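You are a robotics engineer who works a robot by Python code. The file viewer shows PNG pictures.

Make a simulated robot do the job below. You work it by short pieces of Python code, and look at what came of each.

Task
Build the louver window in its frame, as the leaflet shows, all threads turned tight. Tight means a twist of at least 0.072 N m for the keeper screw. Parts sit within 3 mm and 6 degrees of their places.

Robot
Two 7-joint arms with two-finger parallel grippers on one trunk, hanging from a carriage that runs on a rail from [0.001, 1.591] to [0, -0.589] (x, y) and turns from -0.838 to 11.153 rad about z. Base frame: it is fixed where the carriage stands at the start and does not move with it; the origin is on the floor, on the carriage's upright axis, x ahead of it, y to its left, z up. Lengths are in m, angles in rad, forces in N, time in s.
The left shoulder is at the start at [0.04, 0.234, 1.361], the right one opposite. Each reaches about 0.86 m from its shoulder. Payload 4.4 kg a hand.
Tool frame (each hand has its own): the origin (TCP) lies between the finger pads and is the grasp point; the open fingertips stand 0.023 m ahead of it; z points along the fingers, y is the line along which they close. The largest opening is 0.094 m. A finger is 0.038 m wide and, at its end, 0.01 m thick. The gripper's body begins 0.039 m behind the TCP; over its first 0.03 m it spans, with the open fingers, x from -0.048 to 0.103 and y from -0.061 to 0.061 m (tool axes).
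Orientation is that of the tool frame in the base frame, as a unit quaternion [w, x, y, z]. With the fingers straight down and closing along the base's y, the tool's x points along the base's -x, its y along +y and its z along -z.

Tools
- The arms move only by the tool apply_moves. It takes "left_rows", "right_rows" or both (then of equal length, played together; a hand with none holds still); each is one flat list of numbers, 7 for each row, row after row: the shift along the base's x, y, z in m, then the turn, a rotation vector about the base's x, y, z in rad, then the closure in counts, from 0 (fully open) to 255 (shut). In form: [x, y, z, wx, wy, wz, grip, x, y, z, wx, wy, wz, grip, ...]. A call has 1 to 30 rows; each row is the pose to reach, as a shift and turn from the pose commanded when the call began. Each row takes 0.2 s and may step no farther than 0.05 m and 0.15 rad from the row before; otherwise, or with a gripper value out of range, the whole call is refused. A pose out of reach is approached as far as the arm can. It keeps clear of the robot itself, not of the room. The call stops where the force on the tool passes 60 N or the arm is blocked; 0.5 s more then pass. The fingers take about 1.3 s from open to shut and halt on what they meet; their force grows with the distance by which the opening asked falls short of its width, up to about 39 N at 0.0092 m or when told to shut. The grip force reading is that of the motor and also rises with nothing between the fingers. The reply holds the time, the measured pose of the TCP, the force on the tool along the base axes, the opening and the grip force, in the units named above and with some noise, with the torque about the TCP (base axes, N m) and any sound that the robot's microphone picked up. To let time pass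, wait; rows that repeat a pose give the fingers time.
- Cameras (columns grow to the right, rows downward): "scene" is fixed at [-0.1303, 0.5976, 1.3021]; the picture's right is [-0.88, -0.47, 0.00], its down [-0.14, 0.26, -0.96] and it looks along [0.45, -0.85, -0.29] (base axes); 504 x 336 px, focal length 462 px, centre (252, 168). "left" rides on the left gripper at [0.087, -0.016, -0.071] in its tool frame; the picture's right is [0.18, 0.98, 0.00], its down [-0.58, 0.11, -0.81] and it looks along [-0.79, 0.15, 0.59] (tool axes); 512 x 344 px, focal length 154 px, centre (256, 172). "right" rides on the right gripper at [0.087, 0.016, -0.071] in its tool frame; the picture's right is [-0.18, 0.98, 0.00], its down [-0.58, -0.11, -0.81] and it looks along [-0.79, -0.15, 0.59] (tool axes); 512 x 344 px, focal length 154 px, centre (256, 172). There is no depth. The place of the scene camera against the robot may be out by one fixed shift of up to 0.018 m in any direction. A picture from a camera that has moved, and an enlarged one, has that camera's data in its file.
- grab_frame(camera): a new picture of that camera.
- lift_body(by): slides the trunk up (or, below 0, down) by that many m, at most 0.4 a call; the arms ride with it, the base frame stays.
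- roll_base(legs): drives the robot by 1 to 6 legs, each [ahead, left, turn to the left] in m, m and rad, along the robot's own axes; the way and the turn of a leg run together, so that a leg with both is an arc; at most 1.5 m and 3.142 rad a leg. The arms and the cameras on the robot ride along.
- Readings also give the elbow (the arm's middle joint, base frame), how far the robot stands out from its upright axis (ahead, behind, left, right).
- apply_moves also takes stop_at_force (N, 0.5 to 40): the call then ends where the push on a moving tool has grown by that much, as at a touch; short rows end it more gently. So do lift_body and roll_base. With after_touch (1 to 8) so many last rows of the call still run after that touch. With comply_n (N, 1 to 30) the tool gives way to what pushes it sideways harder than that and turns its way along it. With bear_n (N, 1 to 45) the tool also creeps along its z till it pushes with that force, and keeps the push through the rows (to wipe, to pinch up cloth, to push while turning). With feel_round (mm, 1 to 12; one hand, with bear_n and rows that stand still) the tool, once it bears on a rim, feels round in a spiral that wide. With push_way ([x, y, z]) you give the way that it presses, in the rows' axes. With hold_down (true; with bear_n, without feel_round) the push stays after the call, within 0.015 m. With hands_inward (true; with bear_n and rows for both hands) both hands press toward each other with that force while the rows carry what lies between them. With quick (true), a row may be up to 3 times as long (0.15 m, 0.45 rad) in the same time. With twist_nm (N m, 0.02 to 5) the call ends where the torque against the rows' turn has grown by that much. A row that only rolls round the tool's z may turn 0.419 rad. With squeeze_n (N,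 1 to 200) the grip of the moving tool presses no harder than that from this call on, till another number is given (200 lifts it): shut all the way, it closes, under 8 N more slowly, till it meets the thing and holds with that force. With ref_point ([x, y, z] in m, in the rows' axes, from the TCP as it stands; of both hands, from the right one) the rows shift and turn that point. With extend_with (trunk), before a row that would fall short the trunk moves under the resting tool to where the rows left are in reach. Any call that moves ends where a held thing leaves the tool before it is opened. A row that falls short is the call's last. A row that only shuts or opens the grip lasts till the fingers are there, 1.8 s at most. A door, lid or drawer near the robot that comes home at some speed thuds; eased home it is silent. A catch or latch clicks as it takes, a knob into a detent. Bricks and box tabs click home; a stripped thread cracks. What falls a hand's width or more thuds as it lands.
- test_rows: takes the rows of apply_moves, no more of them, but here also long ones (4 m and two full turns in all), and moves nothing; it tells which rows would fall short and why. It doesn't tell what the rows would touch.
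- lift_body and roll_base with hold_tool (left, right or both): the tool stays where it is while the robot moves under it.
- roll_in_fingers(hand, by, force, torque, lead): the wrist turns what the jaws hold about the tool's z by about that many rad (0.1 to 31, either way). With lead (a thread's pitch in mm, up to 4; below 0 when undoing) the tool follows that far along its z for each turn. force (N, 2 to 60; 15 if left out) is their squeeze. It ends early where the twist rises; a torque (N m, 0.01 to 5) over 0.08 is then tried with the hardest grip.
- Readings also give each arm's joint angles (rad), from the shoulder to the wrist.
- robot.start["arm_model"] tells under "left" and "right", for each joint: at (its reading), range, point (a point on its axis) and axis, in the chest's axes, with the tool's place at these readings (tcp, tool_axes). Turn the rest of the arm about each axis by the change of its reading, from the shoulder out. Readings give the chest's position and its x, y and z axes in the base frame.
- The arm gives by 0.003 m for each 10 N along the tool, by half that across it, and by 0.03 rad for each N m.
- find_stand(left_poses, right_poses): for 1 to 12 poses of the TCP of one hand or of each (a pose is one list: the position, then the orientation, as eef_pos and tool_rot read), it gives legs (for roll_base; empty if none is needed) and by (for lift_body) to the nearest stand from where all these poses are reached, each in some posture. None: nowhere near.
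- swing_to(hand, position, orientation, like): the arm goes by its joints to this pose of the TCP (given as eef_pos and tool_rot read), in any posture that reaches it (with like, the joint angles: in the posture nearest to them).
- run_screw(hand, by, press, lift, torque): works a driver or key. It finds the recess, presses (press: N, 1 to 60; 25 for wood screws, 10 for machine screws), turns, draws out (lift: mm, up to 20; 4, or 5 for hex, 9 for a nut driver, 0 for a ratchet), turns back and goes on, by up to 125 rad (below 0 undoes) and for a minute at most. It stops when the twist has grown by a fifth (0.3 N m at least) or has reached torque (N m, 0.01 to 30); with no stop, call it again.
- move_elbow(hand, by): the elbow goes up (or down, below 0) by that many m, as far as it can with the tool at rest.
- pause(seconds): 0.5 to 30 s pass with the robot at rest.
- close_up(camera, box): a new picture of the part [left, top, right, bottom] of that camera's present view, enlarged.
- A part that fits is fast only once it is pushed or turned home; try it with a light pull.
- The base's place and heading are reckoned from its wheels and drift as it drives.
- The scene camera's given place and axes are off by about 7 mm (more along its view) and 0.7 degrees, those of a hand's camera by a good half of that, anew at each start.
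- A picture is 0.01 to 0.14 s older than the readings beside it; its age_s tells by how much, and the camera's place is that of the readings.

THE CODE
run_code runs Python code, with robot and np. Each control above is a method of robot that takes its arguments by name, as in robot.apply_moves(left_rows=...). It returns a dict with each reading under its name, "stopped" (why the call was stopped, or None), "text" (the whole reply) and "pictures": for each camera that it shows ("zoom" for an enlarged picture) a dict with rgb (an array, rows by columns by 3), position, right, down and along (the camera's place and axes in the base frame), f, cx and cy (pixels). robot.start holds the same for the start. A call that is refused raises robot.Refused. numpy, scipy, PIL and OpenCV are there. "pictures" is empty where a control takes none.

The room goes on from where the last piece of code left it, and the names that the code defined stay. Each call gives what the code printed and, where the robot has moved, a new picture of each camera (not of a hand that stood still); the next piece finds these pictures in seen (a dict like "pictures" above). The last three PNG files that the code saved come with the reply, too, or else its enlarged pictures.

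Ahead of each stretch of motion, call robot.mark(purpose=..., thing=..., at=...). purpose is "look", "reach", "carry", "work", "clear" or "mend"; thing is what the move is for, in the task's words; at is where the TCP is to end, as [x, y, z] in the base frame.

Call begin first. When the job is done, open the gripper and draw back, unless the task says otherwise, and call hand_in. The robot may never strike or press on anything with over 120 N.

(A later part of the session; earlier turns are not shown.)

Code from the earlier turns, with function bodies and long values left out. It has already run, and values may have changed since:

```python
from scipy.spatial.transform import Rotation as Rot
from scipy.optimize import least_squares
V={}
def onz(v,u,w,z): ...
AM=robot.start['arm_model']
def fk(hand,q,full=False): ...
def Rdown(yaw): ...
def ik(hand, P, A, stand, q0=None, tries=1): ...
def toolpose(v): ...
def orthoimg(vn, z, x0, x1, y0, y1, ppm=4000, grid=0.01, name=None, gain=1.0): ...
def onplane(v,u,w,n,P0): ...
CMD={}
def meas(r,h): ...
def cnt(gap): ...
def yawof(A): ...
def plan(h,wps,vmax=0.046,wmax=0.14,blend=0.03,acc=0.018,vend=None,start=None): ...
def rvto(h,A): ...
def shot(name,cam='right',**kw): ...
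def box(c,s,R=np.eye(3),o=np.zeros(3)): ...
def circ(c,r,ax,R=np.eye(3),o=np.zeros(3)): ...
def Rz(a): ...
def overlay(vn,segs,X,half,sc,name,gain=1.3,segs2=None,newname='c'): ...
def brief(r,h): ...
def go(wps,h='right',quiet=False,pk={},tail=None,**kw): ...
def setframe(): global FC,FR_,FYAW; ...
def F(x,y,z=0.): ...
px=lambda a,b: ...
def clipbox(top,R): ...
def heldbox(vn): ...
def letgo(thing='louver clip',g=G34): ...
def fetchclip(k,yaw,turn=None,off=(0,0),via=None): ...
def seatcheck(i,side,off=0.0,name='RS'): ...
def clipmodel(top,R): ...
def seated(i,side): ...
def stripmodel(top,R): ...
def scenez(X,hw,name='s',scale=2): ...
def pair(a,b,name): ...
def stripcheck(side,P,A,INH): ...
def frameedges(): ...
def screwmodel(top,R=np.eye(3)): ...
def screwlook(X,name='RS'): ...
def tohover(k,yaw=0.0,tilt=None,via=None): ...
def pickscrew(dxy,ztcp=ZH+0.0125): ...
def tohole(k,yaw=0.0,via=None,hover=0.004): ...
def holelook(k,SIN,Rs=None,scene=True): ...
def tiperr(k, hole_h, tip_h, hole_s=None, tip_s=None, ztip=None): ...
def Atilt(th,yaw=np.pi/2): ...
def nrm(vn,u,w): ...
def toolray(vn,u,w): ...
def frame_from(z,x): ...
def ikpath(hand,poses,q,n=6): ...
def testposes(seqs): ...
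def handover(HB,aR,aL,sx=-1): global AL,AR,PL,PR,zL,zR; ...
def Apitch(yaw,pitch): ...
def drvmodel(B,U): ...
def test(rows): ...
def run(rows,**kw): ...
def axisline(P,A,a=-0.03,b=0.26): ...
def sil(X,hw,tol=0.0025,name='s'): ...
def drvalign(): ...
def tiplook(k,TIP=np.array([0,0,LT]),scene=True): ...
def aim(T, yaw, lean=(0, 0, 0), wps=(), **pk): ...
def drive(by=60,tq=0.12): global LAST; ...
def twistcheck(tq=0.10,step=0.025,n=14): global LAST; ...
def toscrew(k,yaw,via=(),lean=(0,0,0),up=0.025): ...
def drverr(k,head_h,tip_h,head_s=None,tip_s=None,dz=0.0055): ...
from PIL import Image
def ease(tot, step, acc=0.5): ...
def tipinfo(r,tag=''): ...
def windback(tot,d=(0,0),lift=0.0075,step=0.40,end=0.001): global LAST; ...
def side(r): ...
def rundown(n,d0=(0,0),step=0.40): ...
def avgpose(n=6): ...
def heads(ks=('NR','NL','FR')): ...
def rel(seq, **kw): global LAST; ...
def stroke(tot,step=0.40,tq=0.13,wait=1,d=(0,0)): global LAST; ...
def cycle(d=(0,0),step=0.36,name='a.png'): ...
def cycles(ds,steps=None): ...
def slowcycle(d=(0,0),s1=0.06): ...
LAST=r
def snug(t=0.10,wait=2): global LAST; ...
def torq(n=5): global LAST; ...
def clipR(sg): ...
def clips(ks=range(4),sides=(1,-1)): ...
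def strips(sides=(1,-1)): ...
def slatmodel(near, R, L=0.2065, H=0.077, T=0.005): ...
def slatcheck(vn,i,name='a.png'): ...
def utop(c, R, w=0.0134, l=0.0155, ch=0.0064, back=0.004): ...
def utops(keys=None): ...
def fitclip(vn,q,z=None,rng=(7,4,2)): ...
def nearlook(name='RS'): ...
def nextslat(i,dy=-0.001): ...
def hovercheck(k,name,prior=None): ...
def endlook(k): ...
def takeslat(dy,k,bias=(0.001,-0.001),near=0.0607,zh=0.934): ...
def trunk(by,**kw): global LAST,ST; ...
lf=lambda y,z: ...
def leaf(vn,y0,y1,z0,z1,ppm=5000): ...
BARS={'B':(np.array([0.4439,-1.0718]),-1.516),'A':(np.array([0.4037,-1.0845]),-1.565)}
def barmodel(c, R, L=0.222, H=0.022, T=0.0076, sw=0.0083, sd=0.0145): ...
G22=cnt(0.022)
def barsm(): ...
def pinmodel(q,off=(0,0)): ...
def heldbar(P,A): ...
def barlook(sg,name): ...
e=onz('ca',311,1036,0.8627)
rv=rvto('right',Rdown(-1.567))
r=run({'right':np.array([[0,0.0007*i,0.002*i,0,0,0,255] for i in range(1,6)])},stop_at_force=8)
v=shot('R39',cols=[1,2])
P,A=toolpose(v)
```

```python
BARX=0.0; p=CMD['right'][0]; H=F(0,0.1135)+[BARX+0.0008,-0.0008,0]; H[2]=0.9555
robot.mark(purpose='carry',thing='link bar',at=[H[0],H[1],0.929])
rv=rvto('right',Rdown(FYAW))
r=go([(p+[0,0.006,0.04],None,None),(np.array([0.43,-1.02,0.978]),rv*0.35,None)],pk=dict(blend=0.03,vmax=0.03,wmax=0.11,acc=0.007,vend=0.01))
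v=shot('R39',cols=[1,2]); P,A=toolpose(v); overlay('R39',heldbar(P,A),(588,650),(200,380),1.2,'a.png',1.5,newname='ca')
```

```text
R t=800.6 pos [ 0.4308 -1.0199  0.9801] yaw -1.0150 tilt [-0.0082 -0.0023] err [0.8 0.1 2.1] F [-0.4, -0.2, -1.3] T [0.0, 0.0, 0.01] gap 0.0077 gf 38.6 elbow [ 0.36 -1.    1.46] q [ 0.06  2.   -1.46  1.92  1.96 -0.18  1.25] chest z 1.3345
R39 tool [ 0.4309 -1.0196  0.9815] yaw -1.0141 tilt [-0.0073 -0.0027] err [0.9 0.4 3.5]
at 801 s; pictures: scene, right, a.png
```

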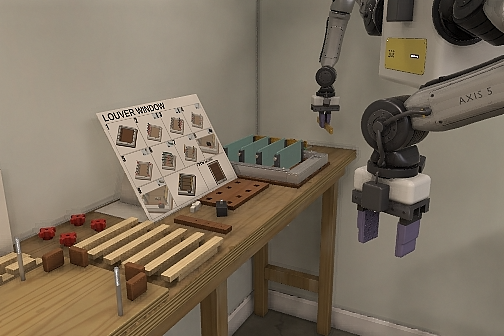

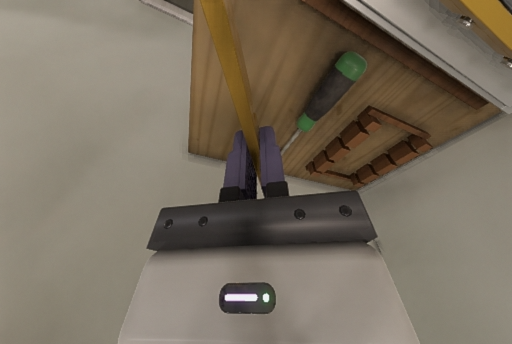

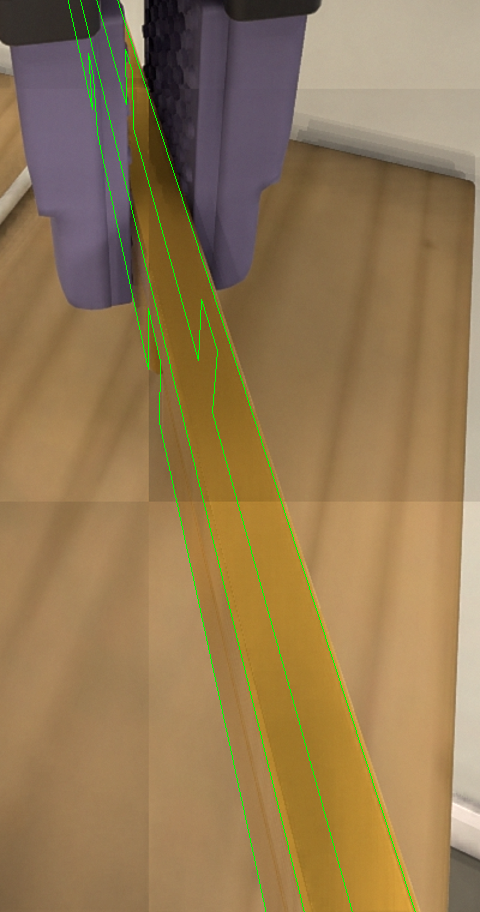

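```python
rv=rvto('right',Rdown(FYAW))
r=go([(H+[-0.006,-0.03,0.024],rv,None),(H+[0,0,0.022],None,None),(H,None,None)],pk=dict(blend=[0.02,0.012],vmax=0.036,wmax=0.11,acc=0.008,vend=0.005))
def barlook(sg,name):
    v=shot(name,cols=[1,2]); P,A=toolpose(v)
    overlay(name,utops([(sg,1)])+pinmodel((sg,1)),(558,700),(170,170),3,'a.png',1.5,segs2=heldbar(P,A),newname='ca')
    scenez(F(-0.02,sg*0.11,0.04),42,'sg',2.4); overlay('sg',[],(605,403),(600,300),1,'b.png',1.3)
barlook(1,'R40')
```

```text
R t=804.2 pos [ 0.5626 -0.6756  0.9558] yaw -0.0020 tilt [ 0.002 -0.   ] err [-2.4  0.   0.3] F [0.3, 0.5, -0.7] T [-0.01, -0.03, -0.02] gap 0.0077 gf 38.6 elbow [ 0.51 -0.84  1.4 ] q [-1.14  2.2   0.2   1.92  1.48 -0.54  1.44] chest z 1.333
R40 tool [ 0.5629 -0.6763  0.9562] yaw -0.0009 tilt [0.0022 0.0002] err [-2.2 -0.7  0.7]
at 804 s; pictures: scene, right, a.png, b.png
```

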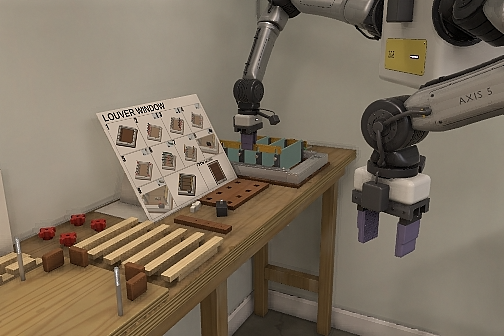

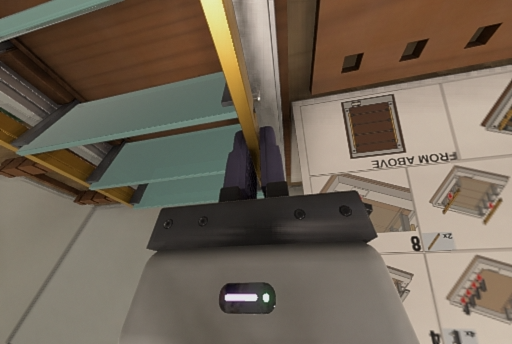

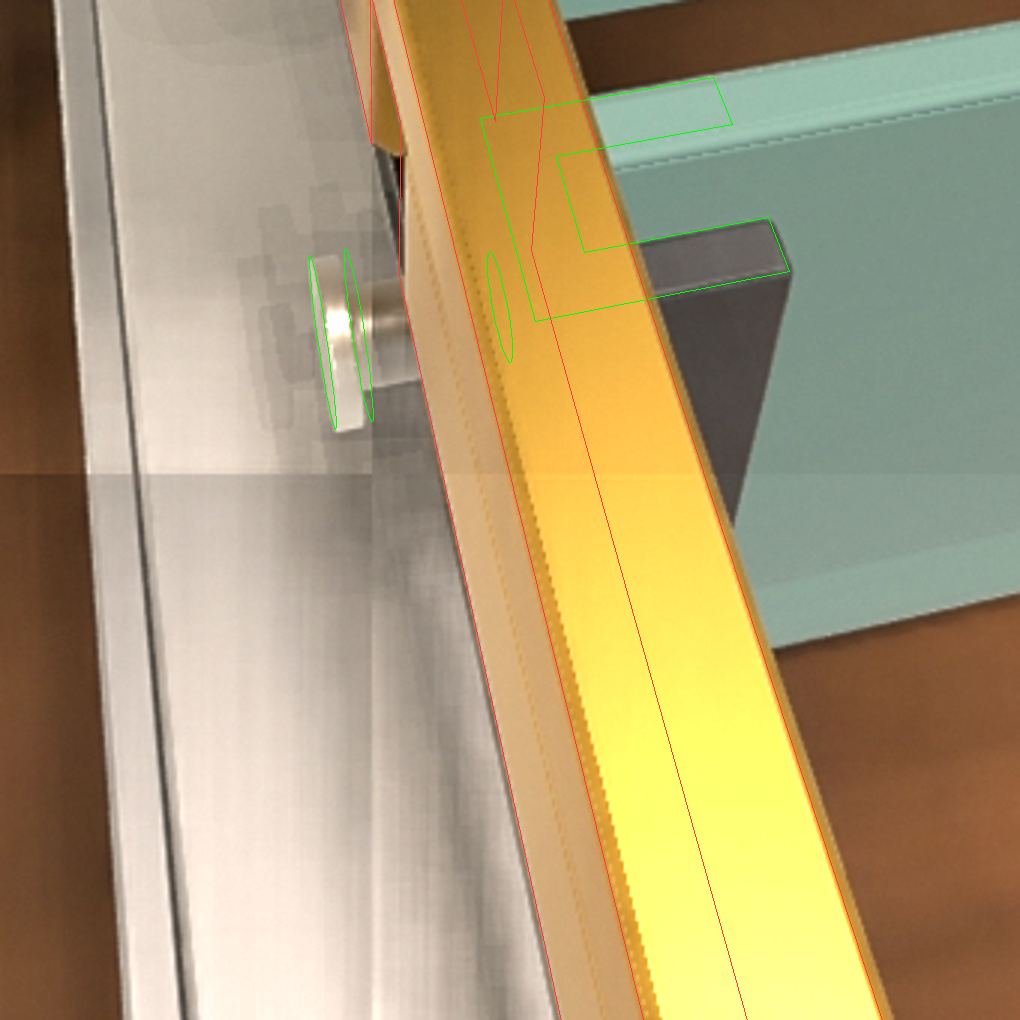

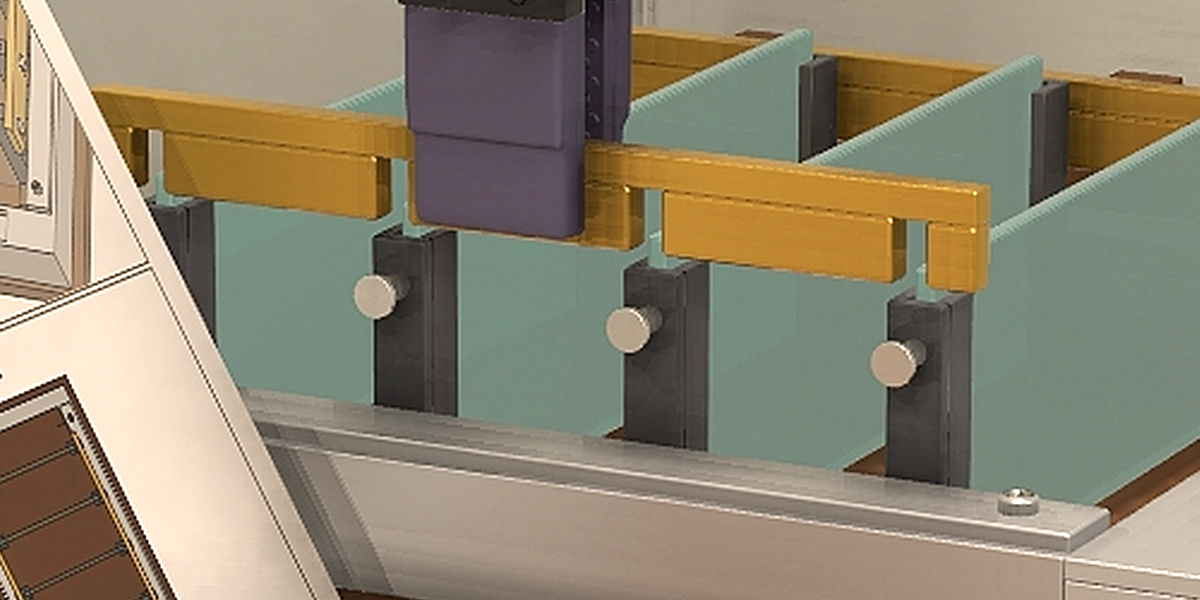

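```python
rows=[[0.0014,0.002,-0.001],[0.0014,0.002,-0.0045],[0.0014,0.0018,-0.0075],[0.0014,0.0006,-0.008],[0.0014,0.0005,-0.010],[0.0014,0.0005,-0.013],[0.0014,0.0006,-0.016]]
r=run({'right':np.array([x+[0,0,-0.001,255] for x in rows])},stop_at_force=4)
barlook(1,'R40')
```

```text
R t=806.1 pos [ 0.5656 -0.6752  0.9436] yaw 0.0040 tilt [ 0.    -0.004] err [-0.8 -0.2  4.1] F [0.7, -0.7, -1.1] T [0.01, -0.01, 0.02] gap 0.0077 gf 39.2 elbow [ 0.53 -0.75  1.42] q [-1.15  2.48 -0.04  1.89  1.62 -0.22  1.47] chest z 1.3328
R40 tool [ 0.5667 -0.676   0.9429] yaw 0.0029 tilt [ 0.     -0.0033] err [ 0.2 -1.   3.4]
at 806 s; pictures: scene, right, a.png, b.png
```

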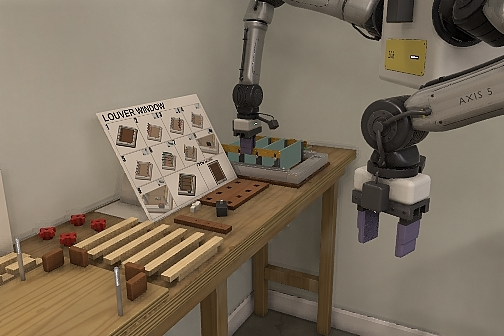

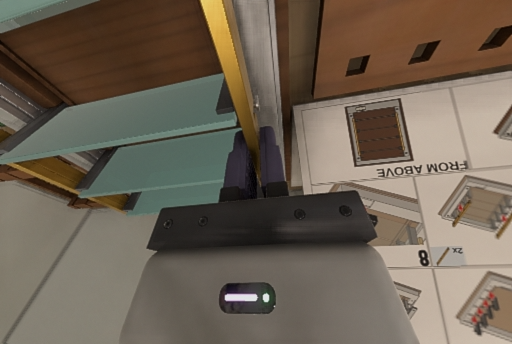

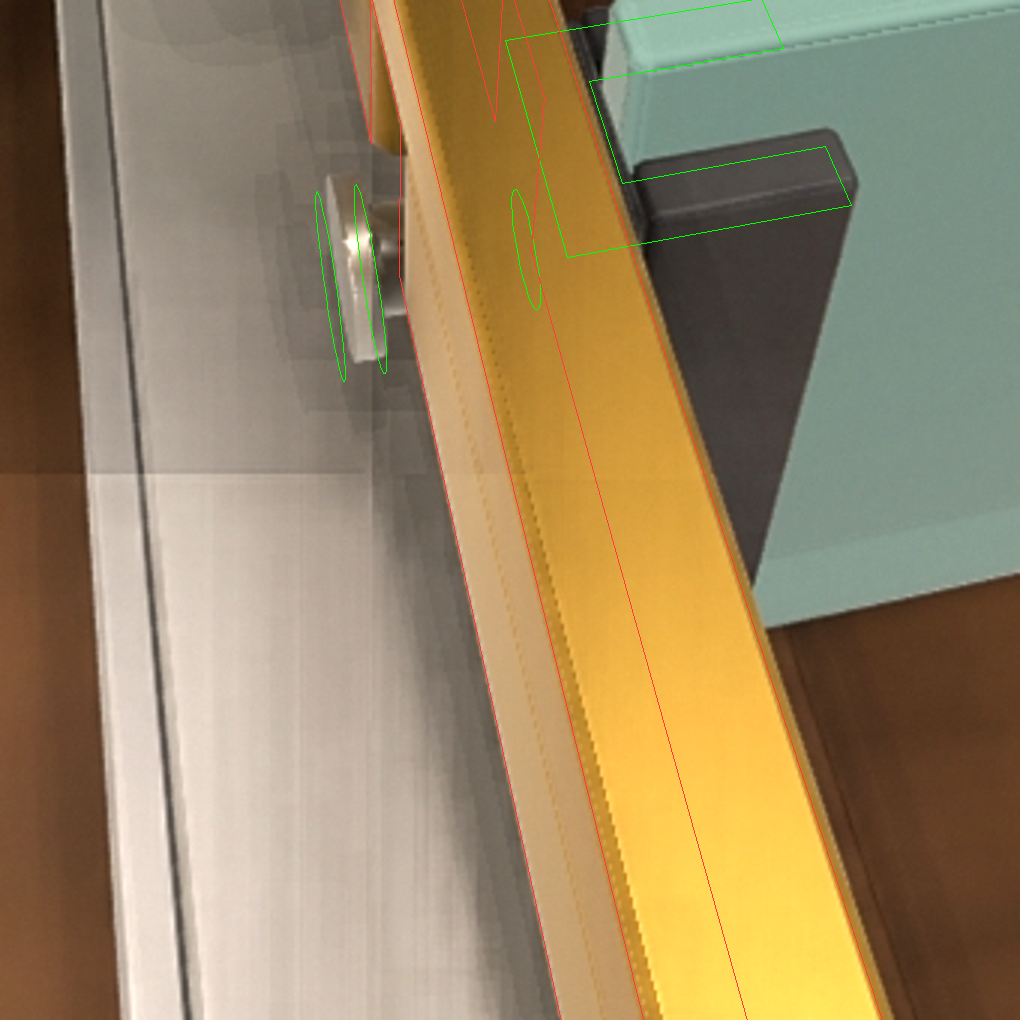

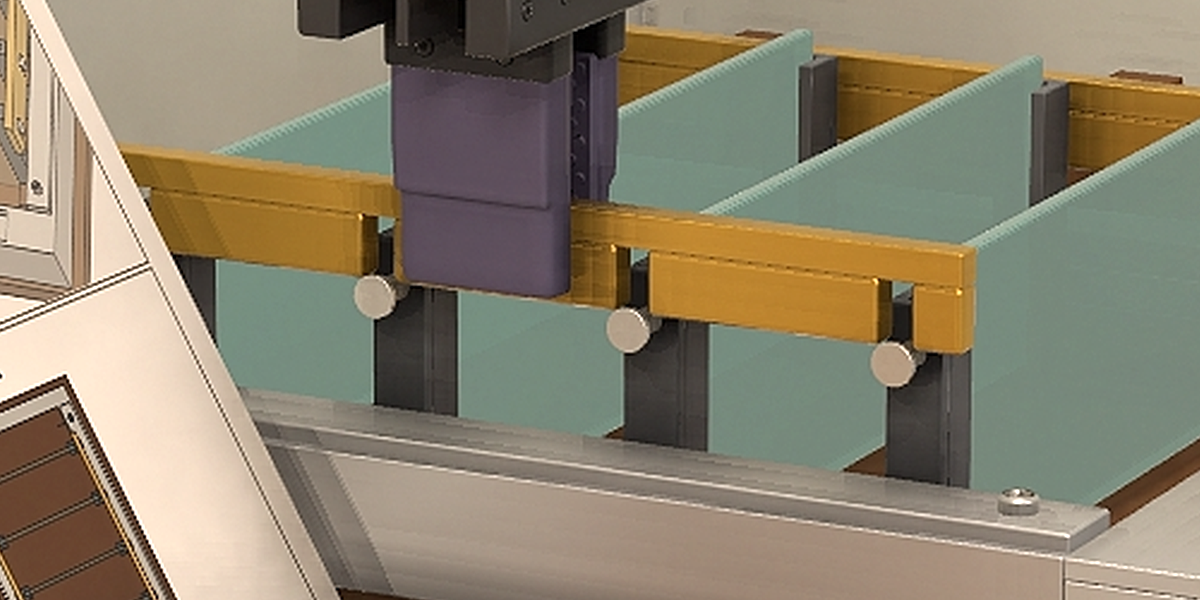

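```python
r=run({'right':np.array([[-0.0008,0,0,0,0,-0.004,255]])},stop_at_force=4)
r=trunk(-0.018,stop_at_force=6)
barlook(1,'R40')
```

```text
R t=806.8 pos [ 0.5656 -0.6743  0.9438] yaw 0.0020 tilt [ 0.    -0.004] err [-0.   0.7  4.3] F [-0.1, -0.6, -1.8] T [-0.02, 0.01, 0.0] gap 0.0077 gf 38.7 elbow [ 0.52 -0.75  1.42] q [-1.17  2.45 -0.01  1.88  1.59 -0.25  1.48] chest z 1.3356
R t=808.5 pos [ 0.5654 -0.675   0.9282] yaw 0.0020 tilt [ 0.    -0.004] err [-0.2  0.   4.1] F [-0.8, 0.9, 0.6] T [0.04, -0.03, 0.0] gap 0.0077 gf 38.3 elbow [ 0.53 -0.75  1.41] q [-1.16  2.45 -0.01  1.88  1.59 -0.25  1.48] chest z 1.3202
   > stopped: the force on the tool changed by as much as was asked; the commanded pose is now the measured one
R40 tool [ 0.5667 -0.6751  0.9266] yaw 0.0028 tilt [-0.0015 -0.004 ] err [ 1.1 -0.   2.5]
at 809 s; pictures: scene, right, left, a.png, b.png
```

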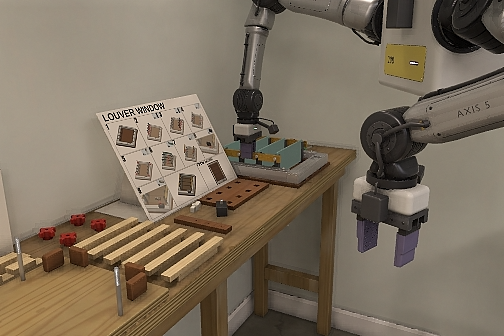

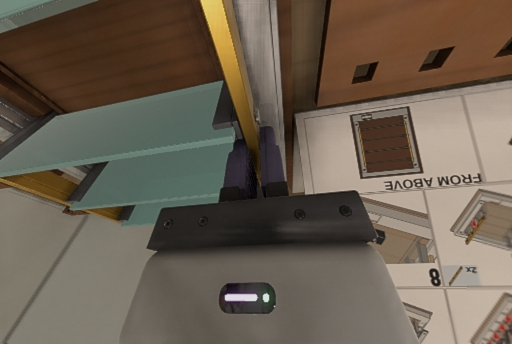

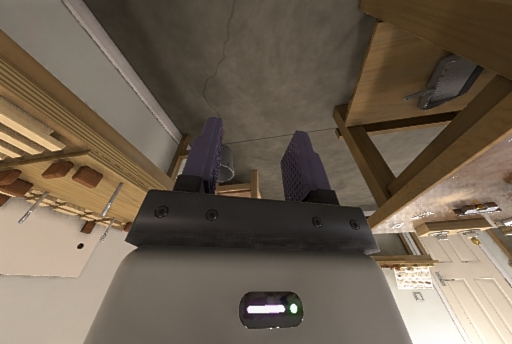

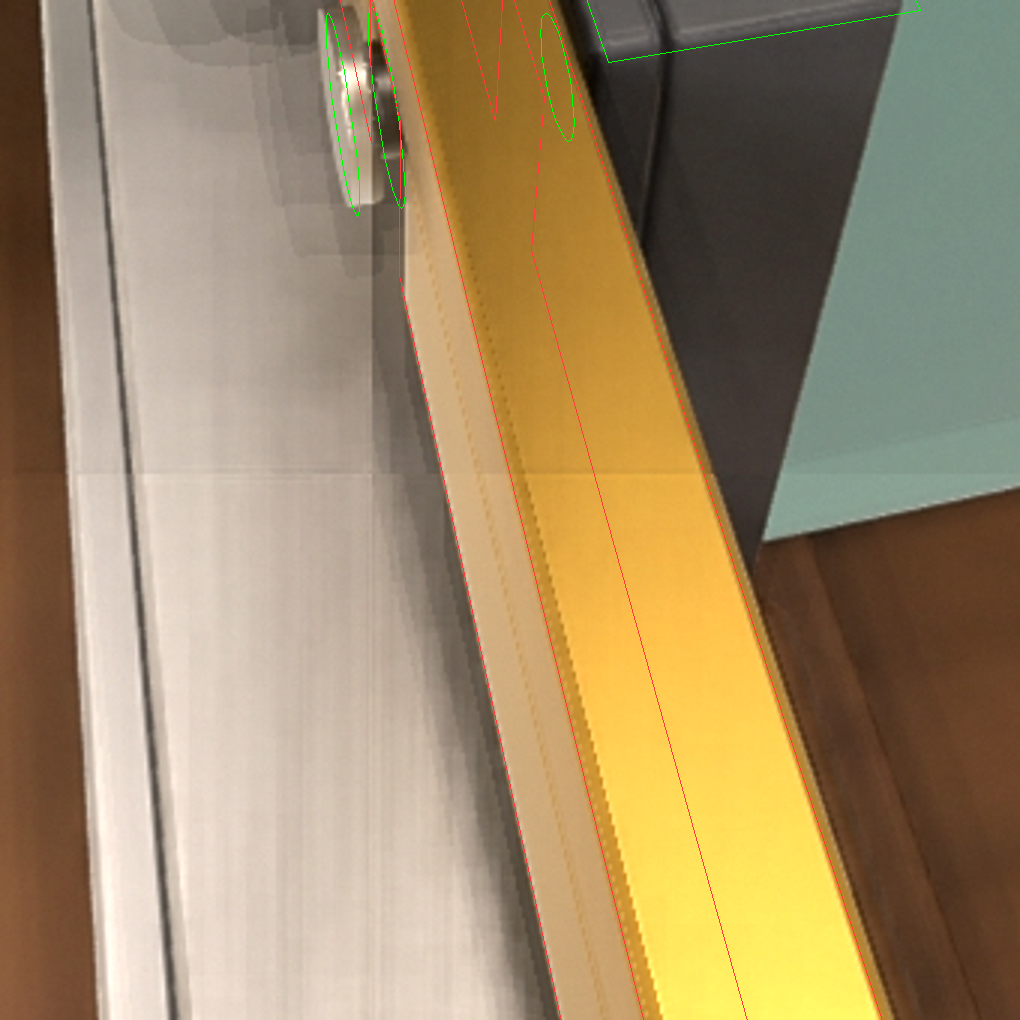

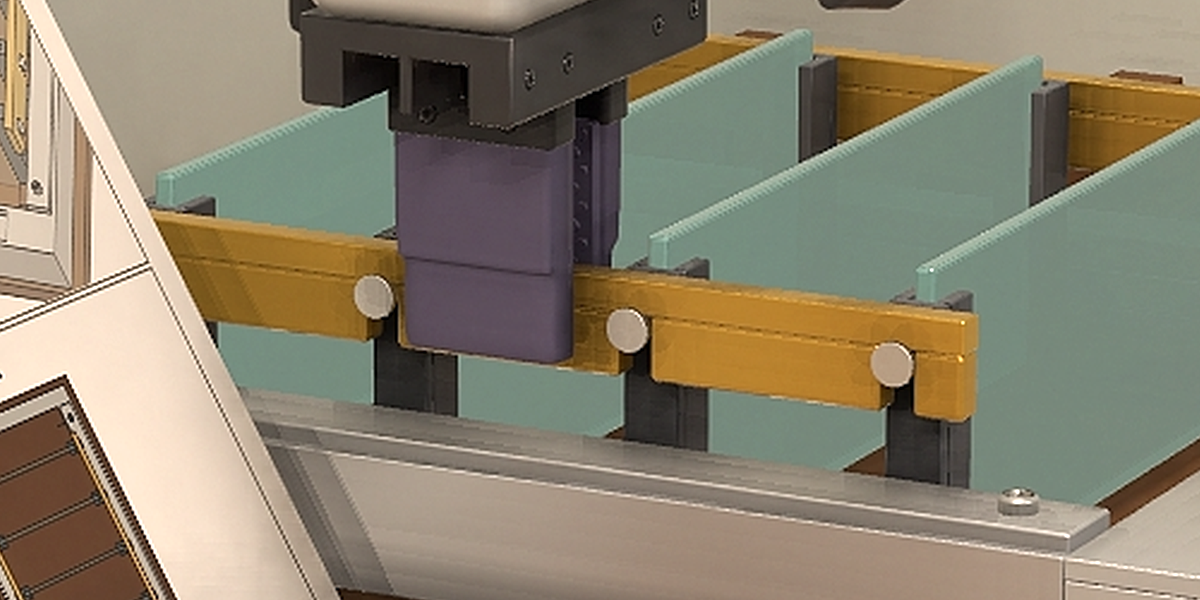

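```python
for h in CMD: CMD[h]=meas(LAST,h)
v=shot('R41',rows=[0,1,2,3]); a=leaf('R41',-0.64,-0.50,0.845,1.02,6500); a.save('a.png')
v=scenez(np.array([0.515,-0.358,0.86]),27,'sb',2.4); Image.fromarray(np.clip(np.asarray(v['im'])*1.4,0,255).astype('uint8')).save('b.png')
orthoimg('R31',0.8816,0.37,0.43,-0.895,-0.81,ppm=10000,name='c.png',gain=1.2)
```

```text
R41 tool [ 0.5667 -0.6751  0.9266] yaw 0.0028 tilt [-0.0015 -0.004 ] err [ 1.3 -0.1 -1.6]
at 809 s; pictures: a.png, b.png, c.png
```

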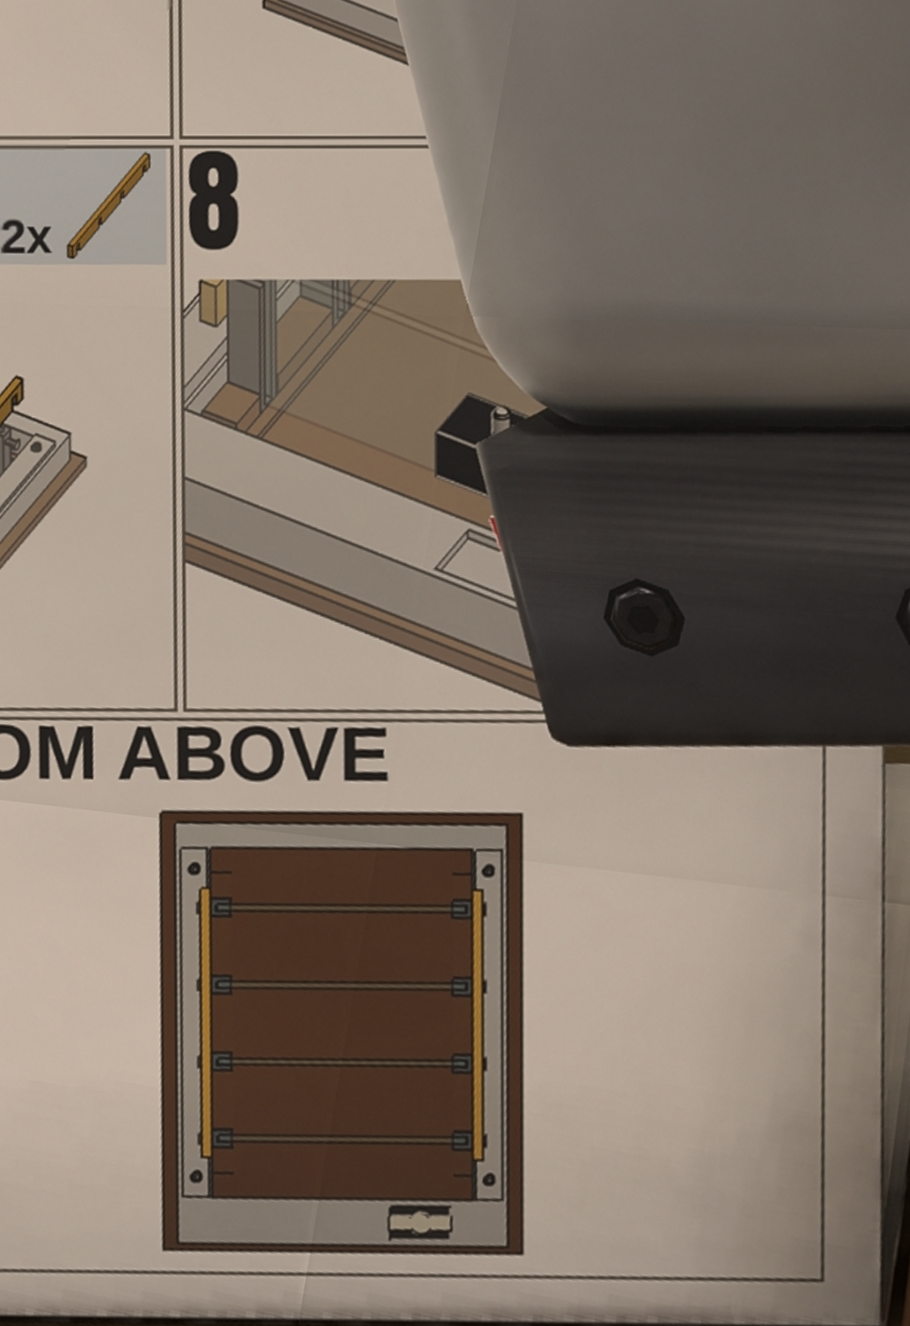

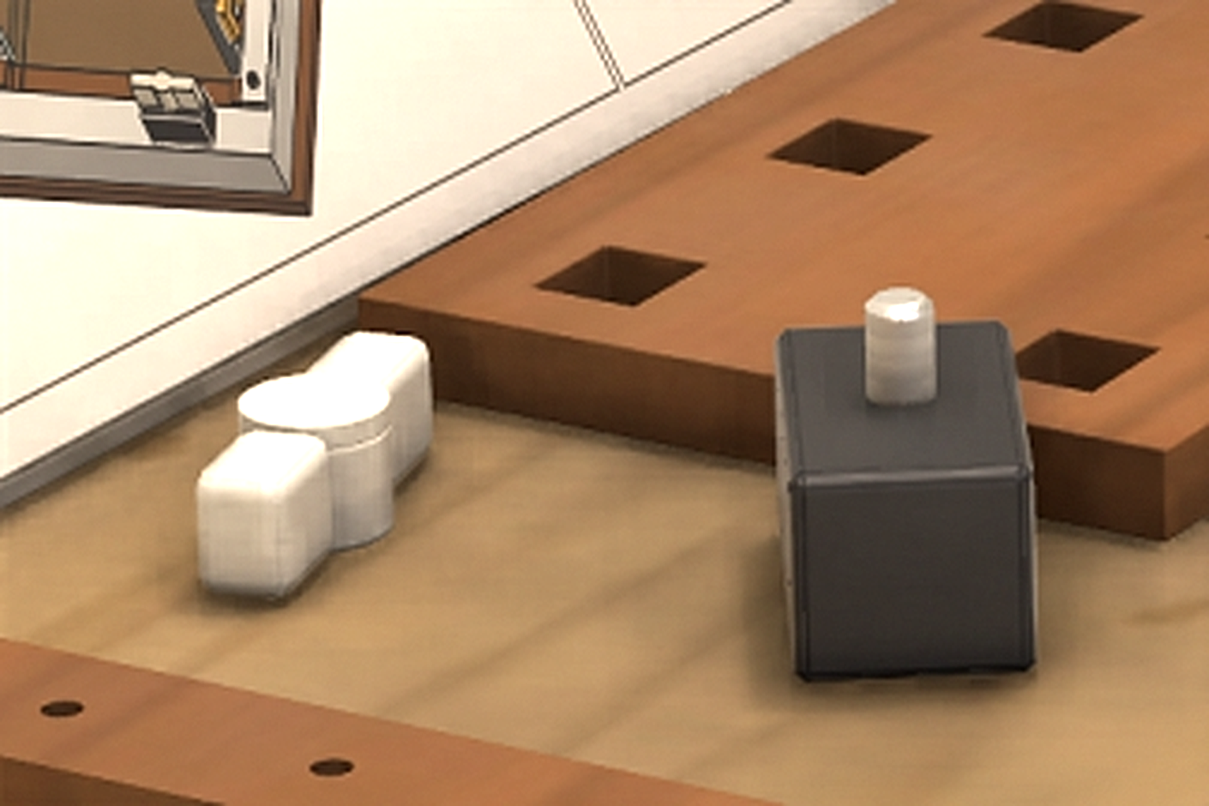

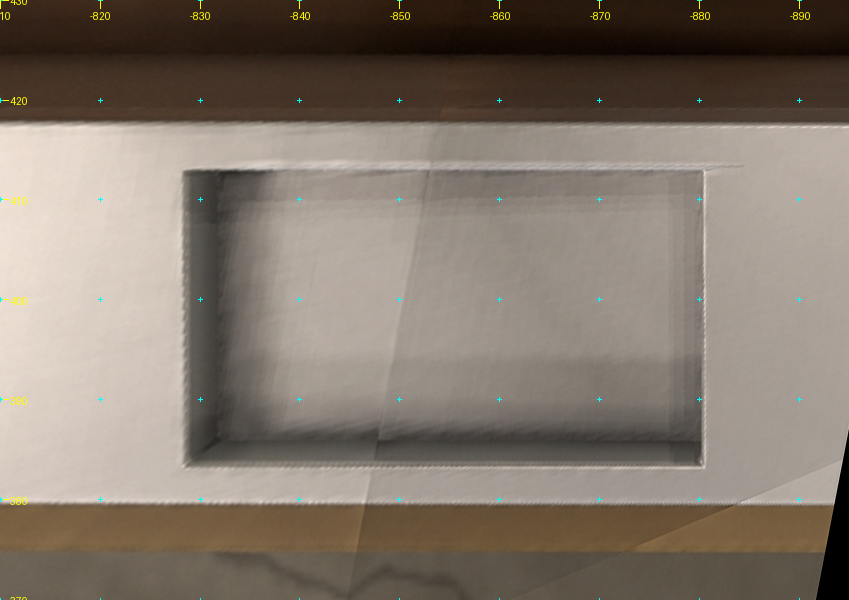

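```python
zb=0.8405
b1=onz('sb',797,682,zb); b2=onz('sb',1036,670,zb); print('near bottom corners',b1,b2,np.linalg.norm(b2-b1))
n=np.cross(b2-b1,[0,0,1]); t1=onplane('sb',790,476,n,b1); t2=onplane('sb',1034,467,n,b1); print('top',t1,t2)
zt=(t1[2]+t2[2])/2
f1=onz('sb',777,328,zt); f2=onz('sb',1007,320,zt); print('far top',f1,f2,np.linalg.norm(f1-t1),np.linalg.norm(f2-t2)); c=(t1+t2+f1+f2)/4; d=(f1+f2-t1-t2)/2; print('centre',c,'yaw',np.arctan2(d[1],d[0]))
s0=onz('sb',901,395,zt); print('stud base',s0,'top',onplane('sb',899,302,d,s0))
print('rack',onz('sb',437,403,zb),onz('sb',1165,540,zb),onplane('sb',1165,450,[0,1,0],onz('sb',1165,540,zb)))
k0=onz('sb',316,525,zb); print('knob hub bottom',k0,'top',onplane('sb',314,402,d,k0))
for p in [(198,590),(288,603)]: print(onz('sb',*p,zb))
for p in [(197,480),(290,490),(350,331),(428,340)]: print(onz('sb',*p,0.855))
```

```text
near bottom corners [ 0.4754 -0.3358  0.8405] [ 0.453  -0.3515  0.8405] 0.027346977438293677
top [ 0.4756 -0.3357  0.8657] [ 0.4529 -0.3516  0.8654]
far top [ 0.5024 -0.376   0.8655] [ 0.4797 -0.3909  0.8655] 0.04848302730795329 0.04760808217391897
centre [ 0.4776 -0.3635  0.8655] yaw -0.9777863745666174
stud base [ 0.478  -0.3639  0.8655] top [ 0.478  -0.3639  0.877 ]
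rack [ 0.5614 -0.3912  0.8405] [ 0.4598 -0.3932  0.8405] [ 0.4597 -0.3932  0.8519]
knob hub bottom [ 0.5516 -0.3507  0.8405] top [ 0.5513 -0.3509  0.8561]
[ 0.5521 -0.3272  0.8405]
[ 0.5405 -0.3288  0.8405]
[ 0.5506 -0.3259  0.855 ]
[ 0.5393 -0.3282  0.855 ]
[ 0.5627 -0.3751  0.855 ]
[ 0.5526 -0.3769  0.855 ]
at 809 s; pictures: none, as the robot has not moved
```

```python
r=letgo('link bar',G22)
r=trunk(0.05)
BOXC=np.array([0.4777,-0.3637]); BYAW=2.167; ba=np.array([np.cos(BYAW),np.sin(BYAW)])
P=np.r_[BOXC+0.008*ba,0.873]; p=CMD['right'][0]; G42=cnt(0.042)
rv=rvto('right',Rdown(BYAW))
rows=plan('right',[(np.array([0.50,-0.62,1.0]),rv*0.3,G42),(P+[0,-0.01,0.085],rv,None),(P+[0,0,0.045],None,None)],blend=[0.05,0.03],vmax=0.045,wmax=0.14,acc=0.012,vend=0.008)
print(len(rows),test({'right':rows}))
```

```text
R t=810.6 pos [ 0.5655 -0.6747  0.9782] yaw 0.0020 tilt [ 0.    -0.004] err [ 0.1  0.3 -0. ] F [-0.1, 0.0, -0.5] T [0.0, 0.02, 0.0] gap 0.0219 gf 0.1 elbow [ 0.53 -0.75  1.46] q [-1.16  2.45 -0.01  1.88  1.59 -0.25  1.48] chest z 1.3708
right hand would fall short: row 8, 9, 10, 11, 12, 13, 14, 15, 16, 17, 18, 19, 20 (row 8: joint 1, 2 at its end (1 is at the shoulder); short by 0.025 m and 0.14 rad; another posture of the arm reaches the last pose; with extend_with the robot looks for a place from which the rows are in reach)
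20 False
at 811 s; pictures: scene, right, left
```

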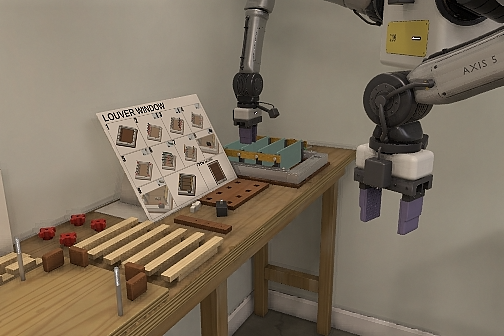

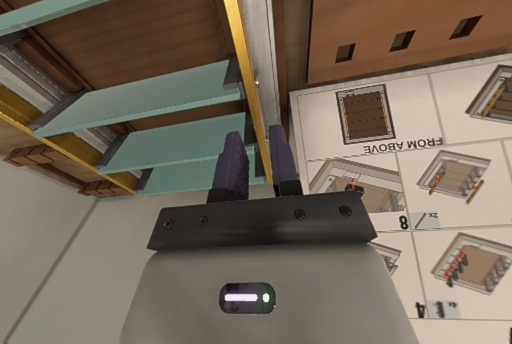

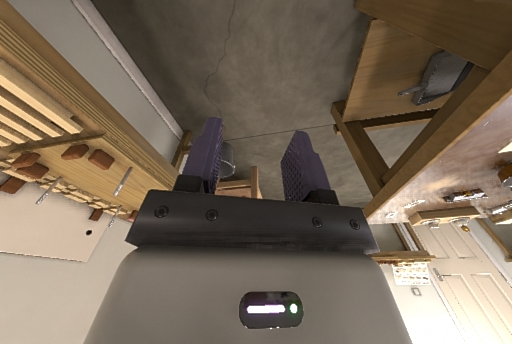

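```python
ST=(0.0004,-0.5335,LAST['chest position'][2]-0.0077,0.586)
Pc,Ac=CMD['right']
for q0 in ([-0.7,1.8,0.1,1.88,1.4,-0.8,1.4],[-0.2,1.4,-0.2,1.88,1.2,-1.2,1.2],[0.3,1.1,-0.5,1.88,1.1,-1.4,1.0]):
    e,q,pts=ik('right',Pc,Ac,ST,q0=q0); print(round(e,4),q.round(2),pts[3].round(2))
ikpath('right',[(Pc,Ac),(np.array([0.50,-0.62,1.0]),Rdown(0.65)),(P+[0,0,0.085],Rdown(BYAW)),(P,Rdown(BYAW))],q)
```

```text
0.0201 [-1.13  2.42  0.    1.9   1.56 -0.28  1.49] [ 0.52 -0.76  1.45]
0.0 [ 0.15  1.09 -0.44  1.9   1.03 -1.48  1.08] [ 0.39 -0.95  1.18]
0.0 [ 0.2   1.14 -0.54  1.9   1.06 -1.43  1.11] [ 0.4  -0.95  1.2 ]
   right [ 0.5  -0.62  1.  ] err 0.000 [ 0.3   1.09 -0.68  2.11  1.01 -1.54  0.72] elbow [ 0.41 -0.93  1.19]
   right [ 0.473 -0.357  0.958] err 0.000 [ 0.8   0.47 -1.17  1.63  0.9  -1.6  -0.57] elbow [ 0.46 -0.68  1.13]
   right [ 0.473 -0.357  0.873] err 0.000 [ 0.72  0.41 -1.22  1.43  0.82 -1.42 -0.65] elbow [ 0.43 -0.67  1.1 ]
at 811 s; pictures: none, as the robot has not moved
```

```python
robot.mark(purpose='reach',thing='operator box',at=list(P))
r=robot.move_elbow(hand='right',by=-0.2); LAST=r; brief(r,'right')
r=run({'right':rows})
v=shot('R42'); 
def boxmodel(c,yaw): return box([0,0,0.0125],[0.0485,0.0274,0.025],Rz(yaw),np.array(c,float))+circ([0,0,0.0365],0.004,2,Rz(yaw),np.array(c,float))
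overlay('R42',boxmodel(np.r_[BOXC,0.8405],BYAW),np.r_[BOXC,0.85],(330,260),1.8,'a.png',1.5,newname='ca')
```

```text
R t=811.0 pos [ 0.5656 -0.6747  0.9784] yaw 0.0020 tilt [ 0.    -0.004] err [0.2 0.3 0.2] F [0.7, 0.5, -0.1] T [-0.04, -0.03, 0.01] gap 0.0219 gf 0.1 elbow [ 0.53 -0.75  1.46] q [-1.16  2.45 -0.01  1.88  1.59 -0.25  1.48] chest z 1.3708
   > right hand out of reach, approached as far as the arm can: row 1
right hand would fall short: row 8, 9, 10, 11, 12, 13, 14, 15, 16, 17, 18, 19, 20 (row 8: joint 1, 2 at its end (1 is at the shoulder); short by 0.025 m and 0.14 rad; another posture of the arm reaches the last pose; with extend_with the robot looks for a place from which the rows are in reach)
Traceback (most recent call last):
  File "code215", line 3, in <module>
    r=run({'right':rows})
  File "code97", line 14, in run
    if not test(rows): raise RuntimeError('rows fall short; nothing moved')
                       ^^^^^^^^^^^^^^^^^^^^^^^^^^^^^^^^^^^^^^^^^^^^^^^^^^^^
RuntimeError: rows fall short; nothing moved
at 811 s; pictures: scene
```

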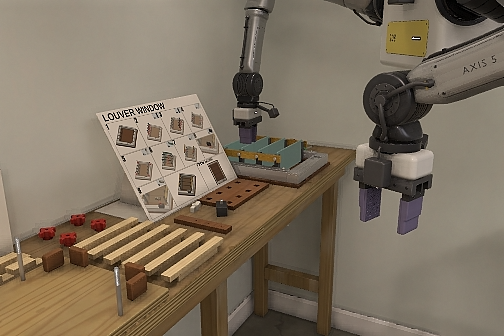

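```python
rg=np.array(AM['right']['range'])
def selfmin(P,A,q0):
    out=[]; q=np.array(q0,float); Rc=Rz(ST[3]); Pc=Rc.T@(P-np.array(ST[:3])); Ac=Rc.T@A
    for q2 in np.arange(2.45,1.2,-0.1):
        def f(x):
            qq=np.r_[x[0],q2,x[1:]]; p,a=fk('right',qq); return np.r_[(p-Pc)*10,Rot.from_matrix(a@Ac.T).as_rotvec()]
        s=least_squares(f,np.r_[q[0],q[2:]]); q=np.r_[s.x[0],q2,s.x[1:]]; out.append((round(q2,2),round(q[0],2),round(q[2],2),round(s.cost,4)))
    return out
q0=LAST['right_joint angles']
for Pq in ([0.565,-0.675,0.978],[0.565,-0.675,1.05],[0.53,-0.65,1.05],[0.53,-0.65,1.10],[0.55,-0.60,1.12]):
    print(Pq,[(float(a),float(b),float(d)) for a,b,c,d in selfmin(np.array(Pq),Rdown(0.3),q0)])
for via in ([0.55,-0.66,1.05],[0.54,-0.66,1.10]):
    rows=plan('right',[(np.array(via),rv*0.15,G42),(np.array([0.48,-0.5,via[2]]),rv*0.6,None),(P+[0,-0.01,0.085],rv,None),(P+[0,0,0.045],None,None)],blend=[0.04,0.05,0.03],vmax=0.045,wmax=0.14,acc=0.012,vend=0.008)
    print(via,len(rows),test({'right':rows}))
```

```text
[0.565, -0.675, 0.978] [(2.45, -1.14, 0.0), (2.35, -1.14, 0.0), (2.25, -1.16, 0.0), (2.15, -1.2, 0.0), (2.05, -1.28, 0.0), (1.95, -1.43, 0.0), (1.85, -1.9, 0.0), (1.75, -2.17, 0.0199), (1.65, -2.21, 0.0969), (1.55, 0.9, 0.1756), (1.45, 0.95, 0.0567), (1.35, 0.99, 0.0056), (1.25, 0.48, 0.0)]
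[0.565, -0.675, 1.05] [(2.45, -0.9, 0.0), (2.35, -0.89, 0.0), (2.25, -0.89, 0.0), (2.15, -0.91, 0.0), (2.05, -0.95, 0.0), (1.95, -1.03, 0.0), (1.85, -1.22, 0.0), (1.75, -1.98, 0.0002), (1.65, -2.01, 0.0257), (1.55, 1.11, 0.0618), (1.45, 1.15, 0.0098), (1.35, 0.67, 0.0), (1.25, 0.31, 0.0)]
[0.53, -0.65, 1.05] [(2.45, -0.91, 0.0), (2.35, -0.91, 0.0), (2.25, -0.92, 0.0), (2.15, -0.95, 0.0), (2.05, -1.01, 0.0), (1.95, -1.12, 0.0), (1.85, -1.38, 0.0), (1.75, -2.0, 0.0033), (1.65, -2.04, 0.0393), (1.55, 1.08, 0.0808), (1.45, 1.12, 0.0192), (1.35, 1.15, 0.0), (1.25, 0.4, 0.0)]
[0.53, -0.65, 1.1] [(2.45, -0.74, 0.0), (2.35, -0.73, 0.0), (2.25, -0.74, 0.0), (2.15, -0.76, 0.0), (2.05, -0.8, 0.0), (1.95, -0.88, 0.0), (1.85, -1.06, 0.0), (1.75, -1.86, 0.0), (1.65, -1.89, 0.0181), (1.55, 1.24, 0.0451), (1.45, 1.27, 0.0064), (1.35, 0.71, 0.0), (1.25, 0.38, 0.0)]
[0.55, -0.6, 1.12] [(2.45, -0.78, 0.0), (2.35, -0.8, 0.0), (2.25, -0.84, 0.0), (2.15, -0.91, 0.0), (2.05, -1.03, 0.0), (1.95, -1.27, 0.0), (1.85, -1.79, 0.0032), (1.75, -1.81, 0.0364), (1.65, -1.84, 0.1081), (1.55, 1.28, 0.1701), (1.45, 1.32, 0.0732), (1.35, 1.34, 0.0181), (1.25, 1.36, 0.0)]
right hand would fall short: row 11, 12, 13, 14, 15, 16, 17, 18, 19, 20 (row 11: joint 1, 2 at its end (1 is at the shoulder); short by 0.016 m and 0.087 rad; another posture of the arm reaches the last pose; with extend_with the robot looks for a place from which the rows are in reach)
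[0.55, -0.66, 1.05] 20 False
right hand would fall short: row 13, 14, 15, 16, 17, 18, 19, 20, 21 (row 13: joint 1, 2 at its end (1 is at the shoulder); short by 0.015 m and 0.07 rad; another posture of the arm reaches the last pose; with extend_with the robot looks for a place from which the rows are in reach)
[0.54, -0.66, 1.1] 21 False
at 811 s; pictures: scene
```

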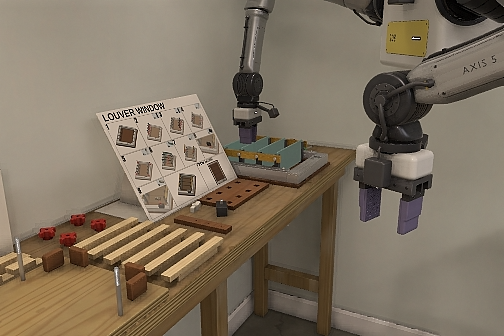

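```python
def fkw(q):
    p,a,pts=fk('right',q,True); Rc=Rz(ST[3]); o=np.array(ST[:3]); return o+Rc@p,Rc@a,pts@Rc.T+o
q0=np.array(LAST['right_joint angles'])
for Pt,like in ((np.r_[P[:2],0.98],[0.8,0.47,-1.17,1.63,0.9,-1.6,-0.57]),(np.r_[P[:2],0.98],[0.2,0.3,-0.6,1.63,0.7,-1.8,-0.4])):
    e,q1,pts=ik('right',Pt,Rdown(BYAW),ST,q0=like); print('target',e,q1.round(2))
    for t in np.linspace(0,1,11):
        p,a,pts=fkw(q0*(1-t)+q1*t); print('  ',p.round(3),'z',a[:,2].round(2),'cam',(p+a@[0.11,0.016,-0.07]).round(2),'wrist',pts[5].round(2),'elbow',pts[3].round(2))
```

```text
target 3.8685744136520015e-07 [ 0.82  0.48 -1.15  1.67  0.93 -1.64 -0.55]
   [ 0.566 -0.675  0.971] z [ 0.  0. -1.] cam [ 0.46 -0.66  1.04] wrist [ 0.57 -0.68  1.13] elbow [ 0.53 -0.75  1.45]
   [ 0.605 -0.758  1.007] z [ 0.1  -0.07 -0.99] cam [ 0.49 -0.74  1.07] wrist [ 0.59 -0.75  1.17] elbow [ 0.5  -0.84  1.47]
   [ 0.609 -0.827  1.019] z [ 0.12 -0.12 -0.99] cam [ 0.49 -0.81  1.07] wrist [ 0.59 -0.81  1.18] elbow [ 0.46 -0.91  1.46]
   [ 0.591 -0.868  1.003] z [ 0.09 -0.13 -0.99] cam [ 0.47 -0.86  1.06] wrist [ 0.58 -0.85  1.16] elbow [ 0.43 -0.97  1.43]
   [ 0.566 -0.872  0.967] z [ 0.02 -0.1  -0.99] cam [ 0.45 -0.88  1.04] wrist [ 0.56 -0.86  1.13] elbow [ 0.4  -1.    1.37]
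   [ 0.542 -0.837  0.924] z [-0.05 -0.05 -1.  ] cam [ 0.44 -0.87  1.  ] wrist [ 0.55 -0.83  1.09] elbow [ 0.38 -1.01  1.3 ]
   [ 0.524 -0.767  0.888] z [-0.12 -0.   -0.99] cam [ 0.44 -0.83  0.97] wrist [ 0.54 -0.77  1.05] elbow [ 0.38 -0.98  1.23]
   [ 0.513 -0.672  0.873] z [-0.16  0.03 -0.99] cam [ 0.45 -0.76  0.95] wrist [ 0.54 -0.68  1.03] elbow [ 0.39 -0.93  1.17]
   [ 0.504 -0.565  0.883] z [-0.17  0.04 -0.98] cam [ 0.48 -0.67  0.95] wrist [ 0.53 -0.57  1.04] elbow [ 0.42 -0.86  1.13]
   [ 0.492 -0.456  0.92 ] z [-0.12  0.02 -0.99] cam [ 0.51 -0.57  0.99] wrist [ 0.51 -0.46  1.08] elbow [ 0.44 -0.78  1.12]
   [ 0.473 -0.357  0.98 ] z [ 0. -0. -1.] cam [ 0.52 -0.46  1.05] wrist [ 0.47 -0.36  1.14] elbow [ 0.46 -0.68  1.14]
target 1.0539216439330712e-05 [ 0.56  0.3  -0.73  1.67  0.6  -1.88 -0.81]
   [ 0.566 -0.675  0.971] z [ 0.  0. -1.] cam [ 0.46 -0.66  1.04] wrist [ 0.57 -0.68  1.13] elbow [ 0.53 -0.75  1.45]
   [ 0.601 -0.751  1.001] z [ 0.09 -0.07 -0.99] cam [ 0.48 -0.74  1.06] wrist [ 0.59 -0.74  1.16] elbow [ 0.5  -0.84  1.46]
   [ 0.607 -0.816  1.009] z [ 0.12 -0.12 -0.99] cam [ 0.49 -0.81  1.07] wrist [ 0.59 -0.8   1.17] elbow [ 0.46 -0.91  1.45]
   [ 0.594 -0.857  0.994] z [ 0.11 -0.15 -0.98] cam [ 0.48 -0.86  1.05] wrist [ 0.58 -0.83  1.15] elbow [ 0.43 -0.97  1.41]
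   [ 0.572 -0.866  0.96 ] z [ 0.06 -0.15 -0.99] cam [ 0.46 -0.89  1.03] wrist [ 0.56 -0.84  1.12] elbow [ 0.39 -1.    1.35]
   [ 0.55  -0.838  0.919] z [ 0.01 -0.12 -0.99] cam [ 0.45 -0.88  0.99] wrist [ 0.55 -0.82  1.08] elbow [ 0.37 -1.01  1.27]
   [ 0.533 -0.776  0.884] z [-0.05 -0.09 -1.  ] cam [ 0.45 -0.84  0.96] wrist [ 0.54 -0.76  1.04] elbow [ 0.36 -0.98  1.2 ]
   [ 0.521 -0.686  0.866] z [-0.09 -0.05 -1.  ] cam [ 0.47 -0.78  0.95] wrist [ 0.53 -0.68  1.03] elbow [ 0.36 -0.93  1.13]
   [ 0.511 -0.578  0.874] z [-0.1  -0.02 -0.99] cam [ 0.49 -0.68  0.95] wrist [ 0.53 -0.57  1.04] elbow [ 0.37 -0.86  1.08]
   [ 0.497 -0.464  0.913] z [-0.07 -0.01 -1.  ] cam [ 0.51 -0.57  0.98] wrist [ 0.51 -0.46  1.07] elbow [ 0.38 -0.76  1.06]
   [ 0.473 -0.357  0.98 ] z [-0. -0. -1.] cam [ 0.52 -0.46  1.05] wrist [ 0.47 -0.36  1.14] elbow [ 0.39 -0.66  1.07]
at 811 s; pictures: none, as the robot has not moved
```

```python
for Pq in ([0.565,-0.74,1.0],[0.565,-0.78,1.0],[0.565,-0.82,1.0],[0.52,-0.78,1.0],[0.52,-0.74,1.05],[0.565,-0.74,1.08],[0.48,-0.76,1.05],[0.48,-0.80,1.0]):
    o=selfmin(np.array(Pq),Rdown(0.3),q0); print(Pq,'min q1',min(x[1] for x in o),'max cost',max(x[3] for x in o),[float(x[1]) for x in o])
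```

```text
[0.565, -0.74, 1.0] min q1 -2.15 max cost 0.0173 [-1.03, -1.0, -0.97, -0.96, -0.96, -0.98, -1.04, -1.24, -2.15, 0.97, 0.5, -0.0, -0.12]
[0.565, -0.78, 1.0] min q1 -1.02 max cost 0.0001 [-1.02, -0.98, -0.93, -0.89, -0.86, -0.83, -0.81, -0.83, -1.0, 0.97, -0.32, -0.38, -0.38]
[0.565, -0.82, 1.0] min q1 -3.8 max cost 0.0009 [-1.04, -0.97, -0.91, -0.84, -0.78, -0.71, -0.62, -0.5, -0.15, -2.2, -3.5, -3.7, -3.8]
[0.52, -0.78, 1.0] min q1 -3.84 max cost 0.0001 [-1.01, -0.95, -0.9, -0.85, -0.8, -0.74, -0.67, -0.57, -0.32, -2.23, -3.61, -3.76, -3.84]
[0.52, -0.74, 1.05] min q1 -1.17 max cost 0.0 [-0.82, -0.77, -0.73, -0.69, -0.64, -0.6, -0.55, -0.49, -0.36, -1.17, -0.56, -0.48, -0.42]
[0.565, -0.74, 1.08] min q1 -0.74 max cost 0.0 [-0.74, -0.69, -0.65, -0.61, -0.58, -0.54, -0.52, -0.5, -0.56, 0.3, -0.21, -0.23, -0.21]
[0.48, -0.76, 1.05] min q1 -0.8 max cost 0.0122 [-0.8, -0.74, -0.68, -0.61, -0.53, -0.43, -0.28, 0.01, 1.01, 4.17, 3.62, 3.0, 2.79]
[0.48, -0.8, 1.0] min q1 -1.02 max cost 0.0178 [-1.02, -0.95, -0.88, -0.8, -0.72, -0.61, -0.45, -0.14, 0.83, 3.99, 3.55, 2.84, 2.62]
at 811 s; pictures: none, as the robot has not moved
```

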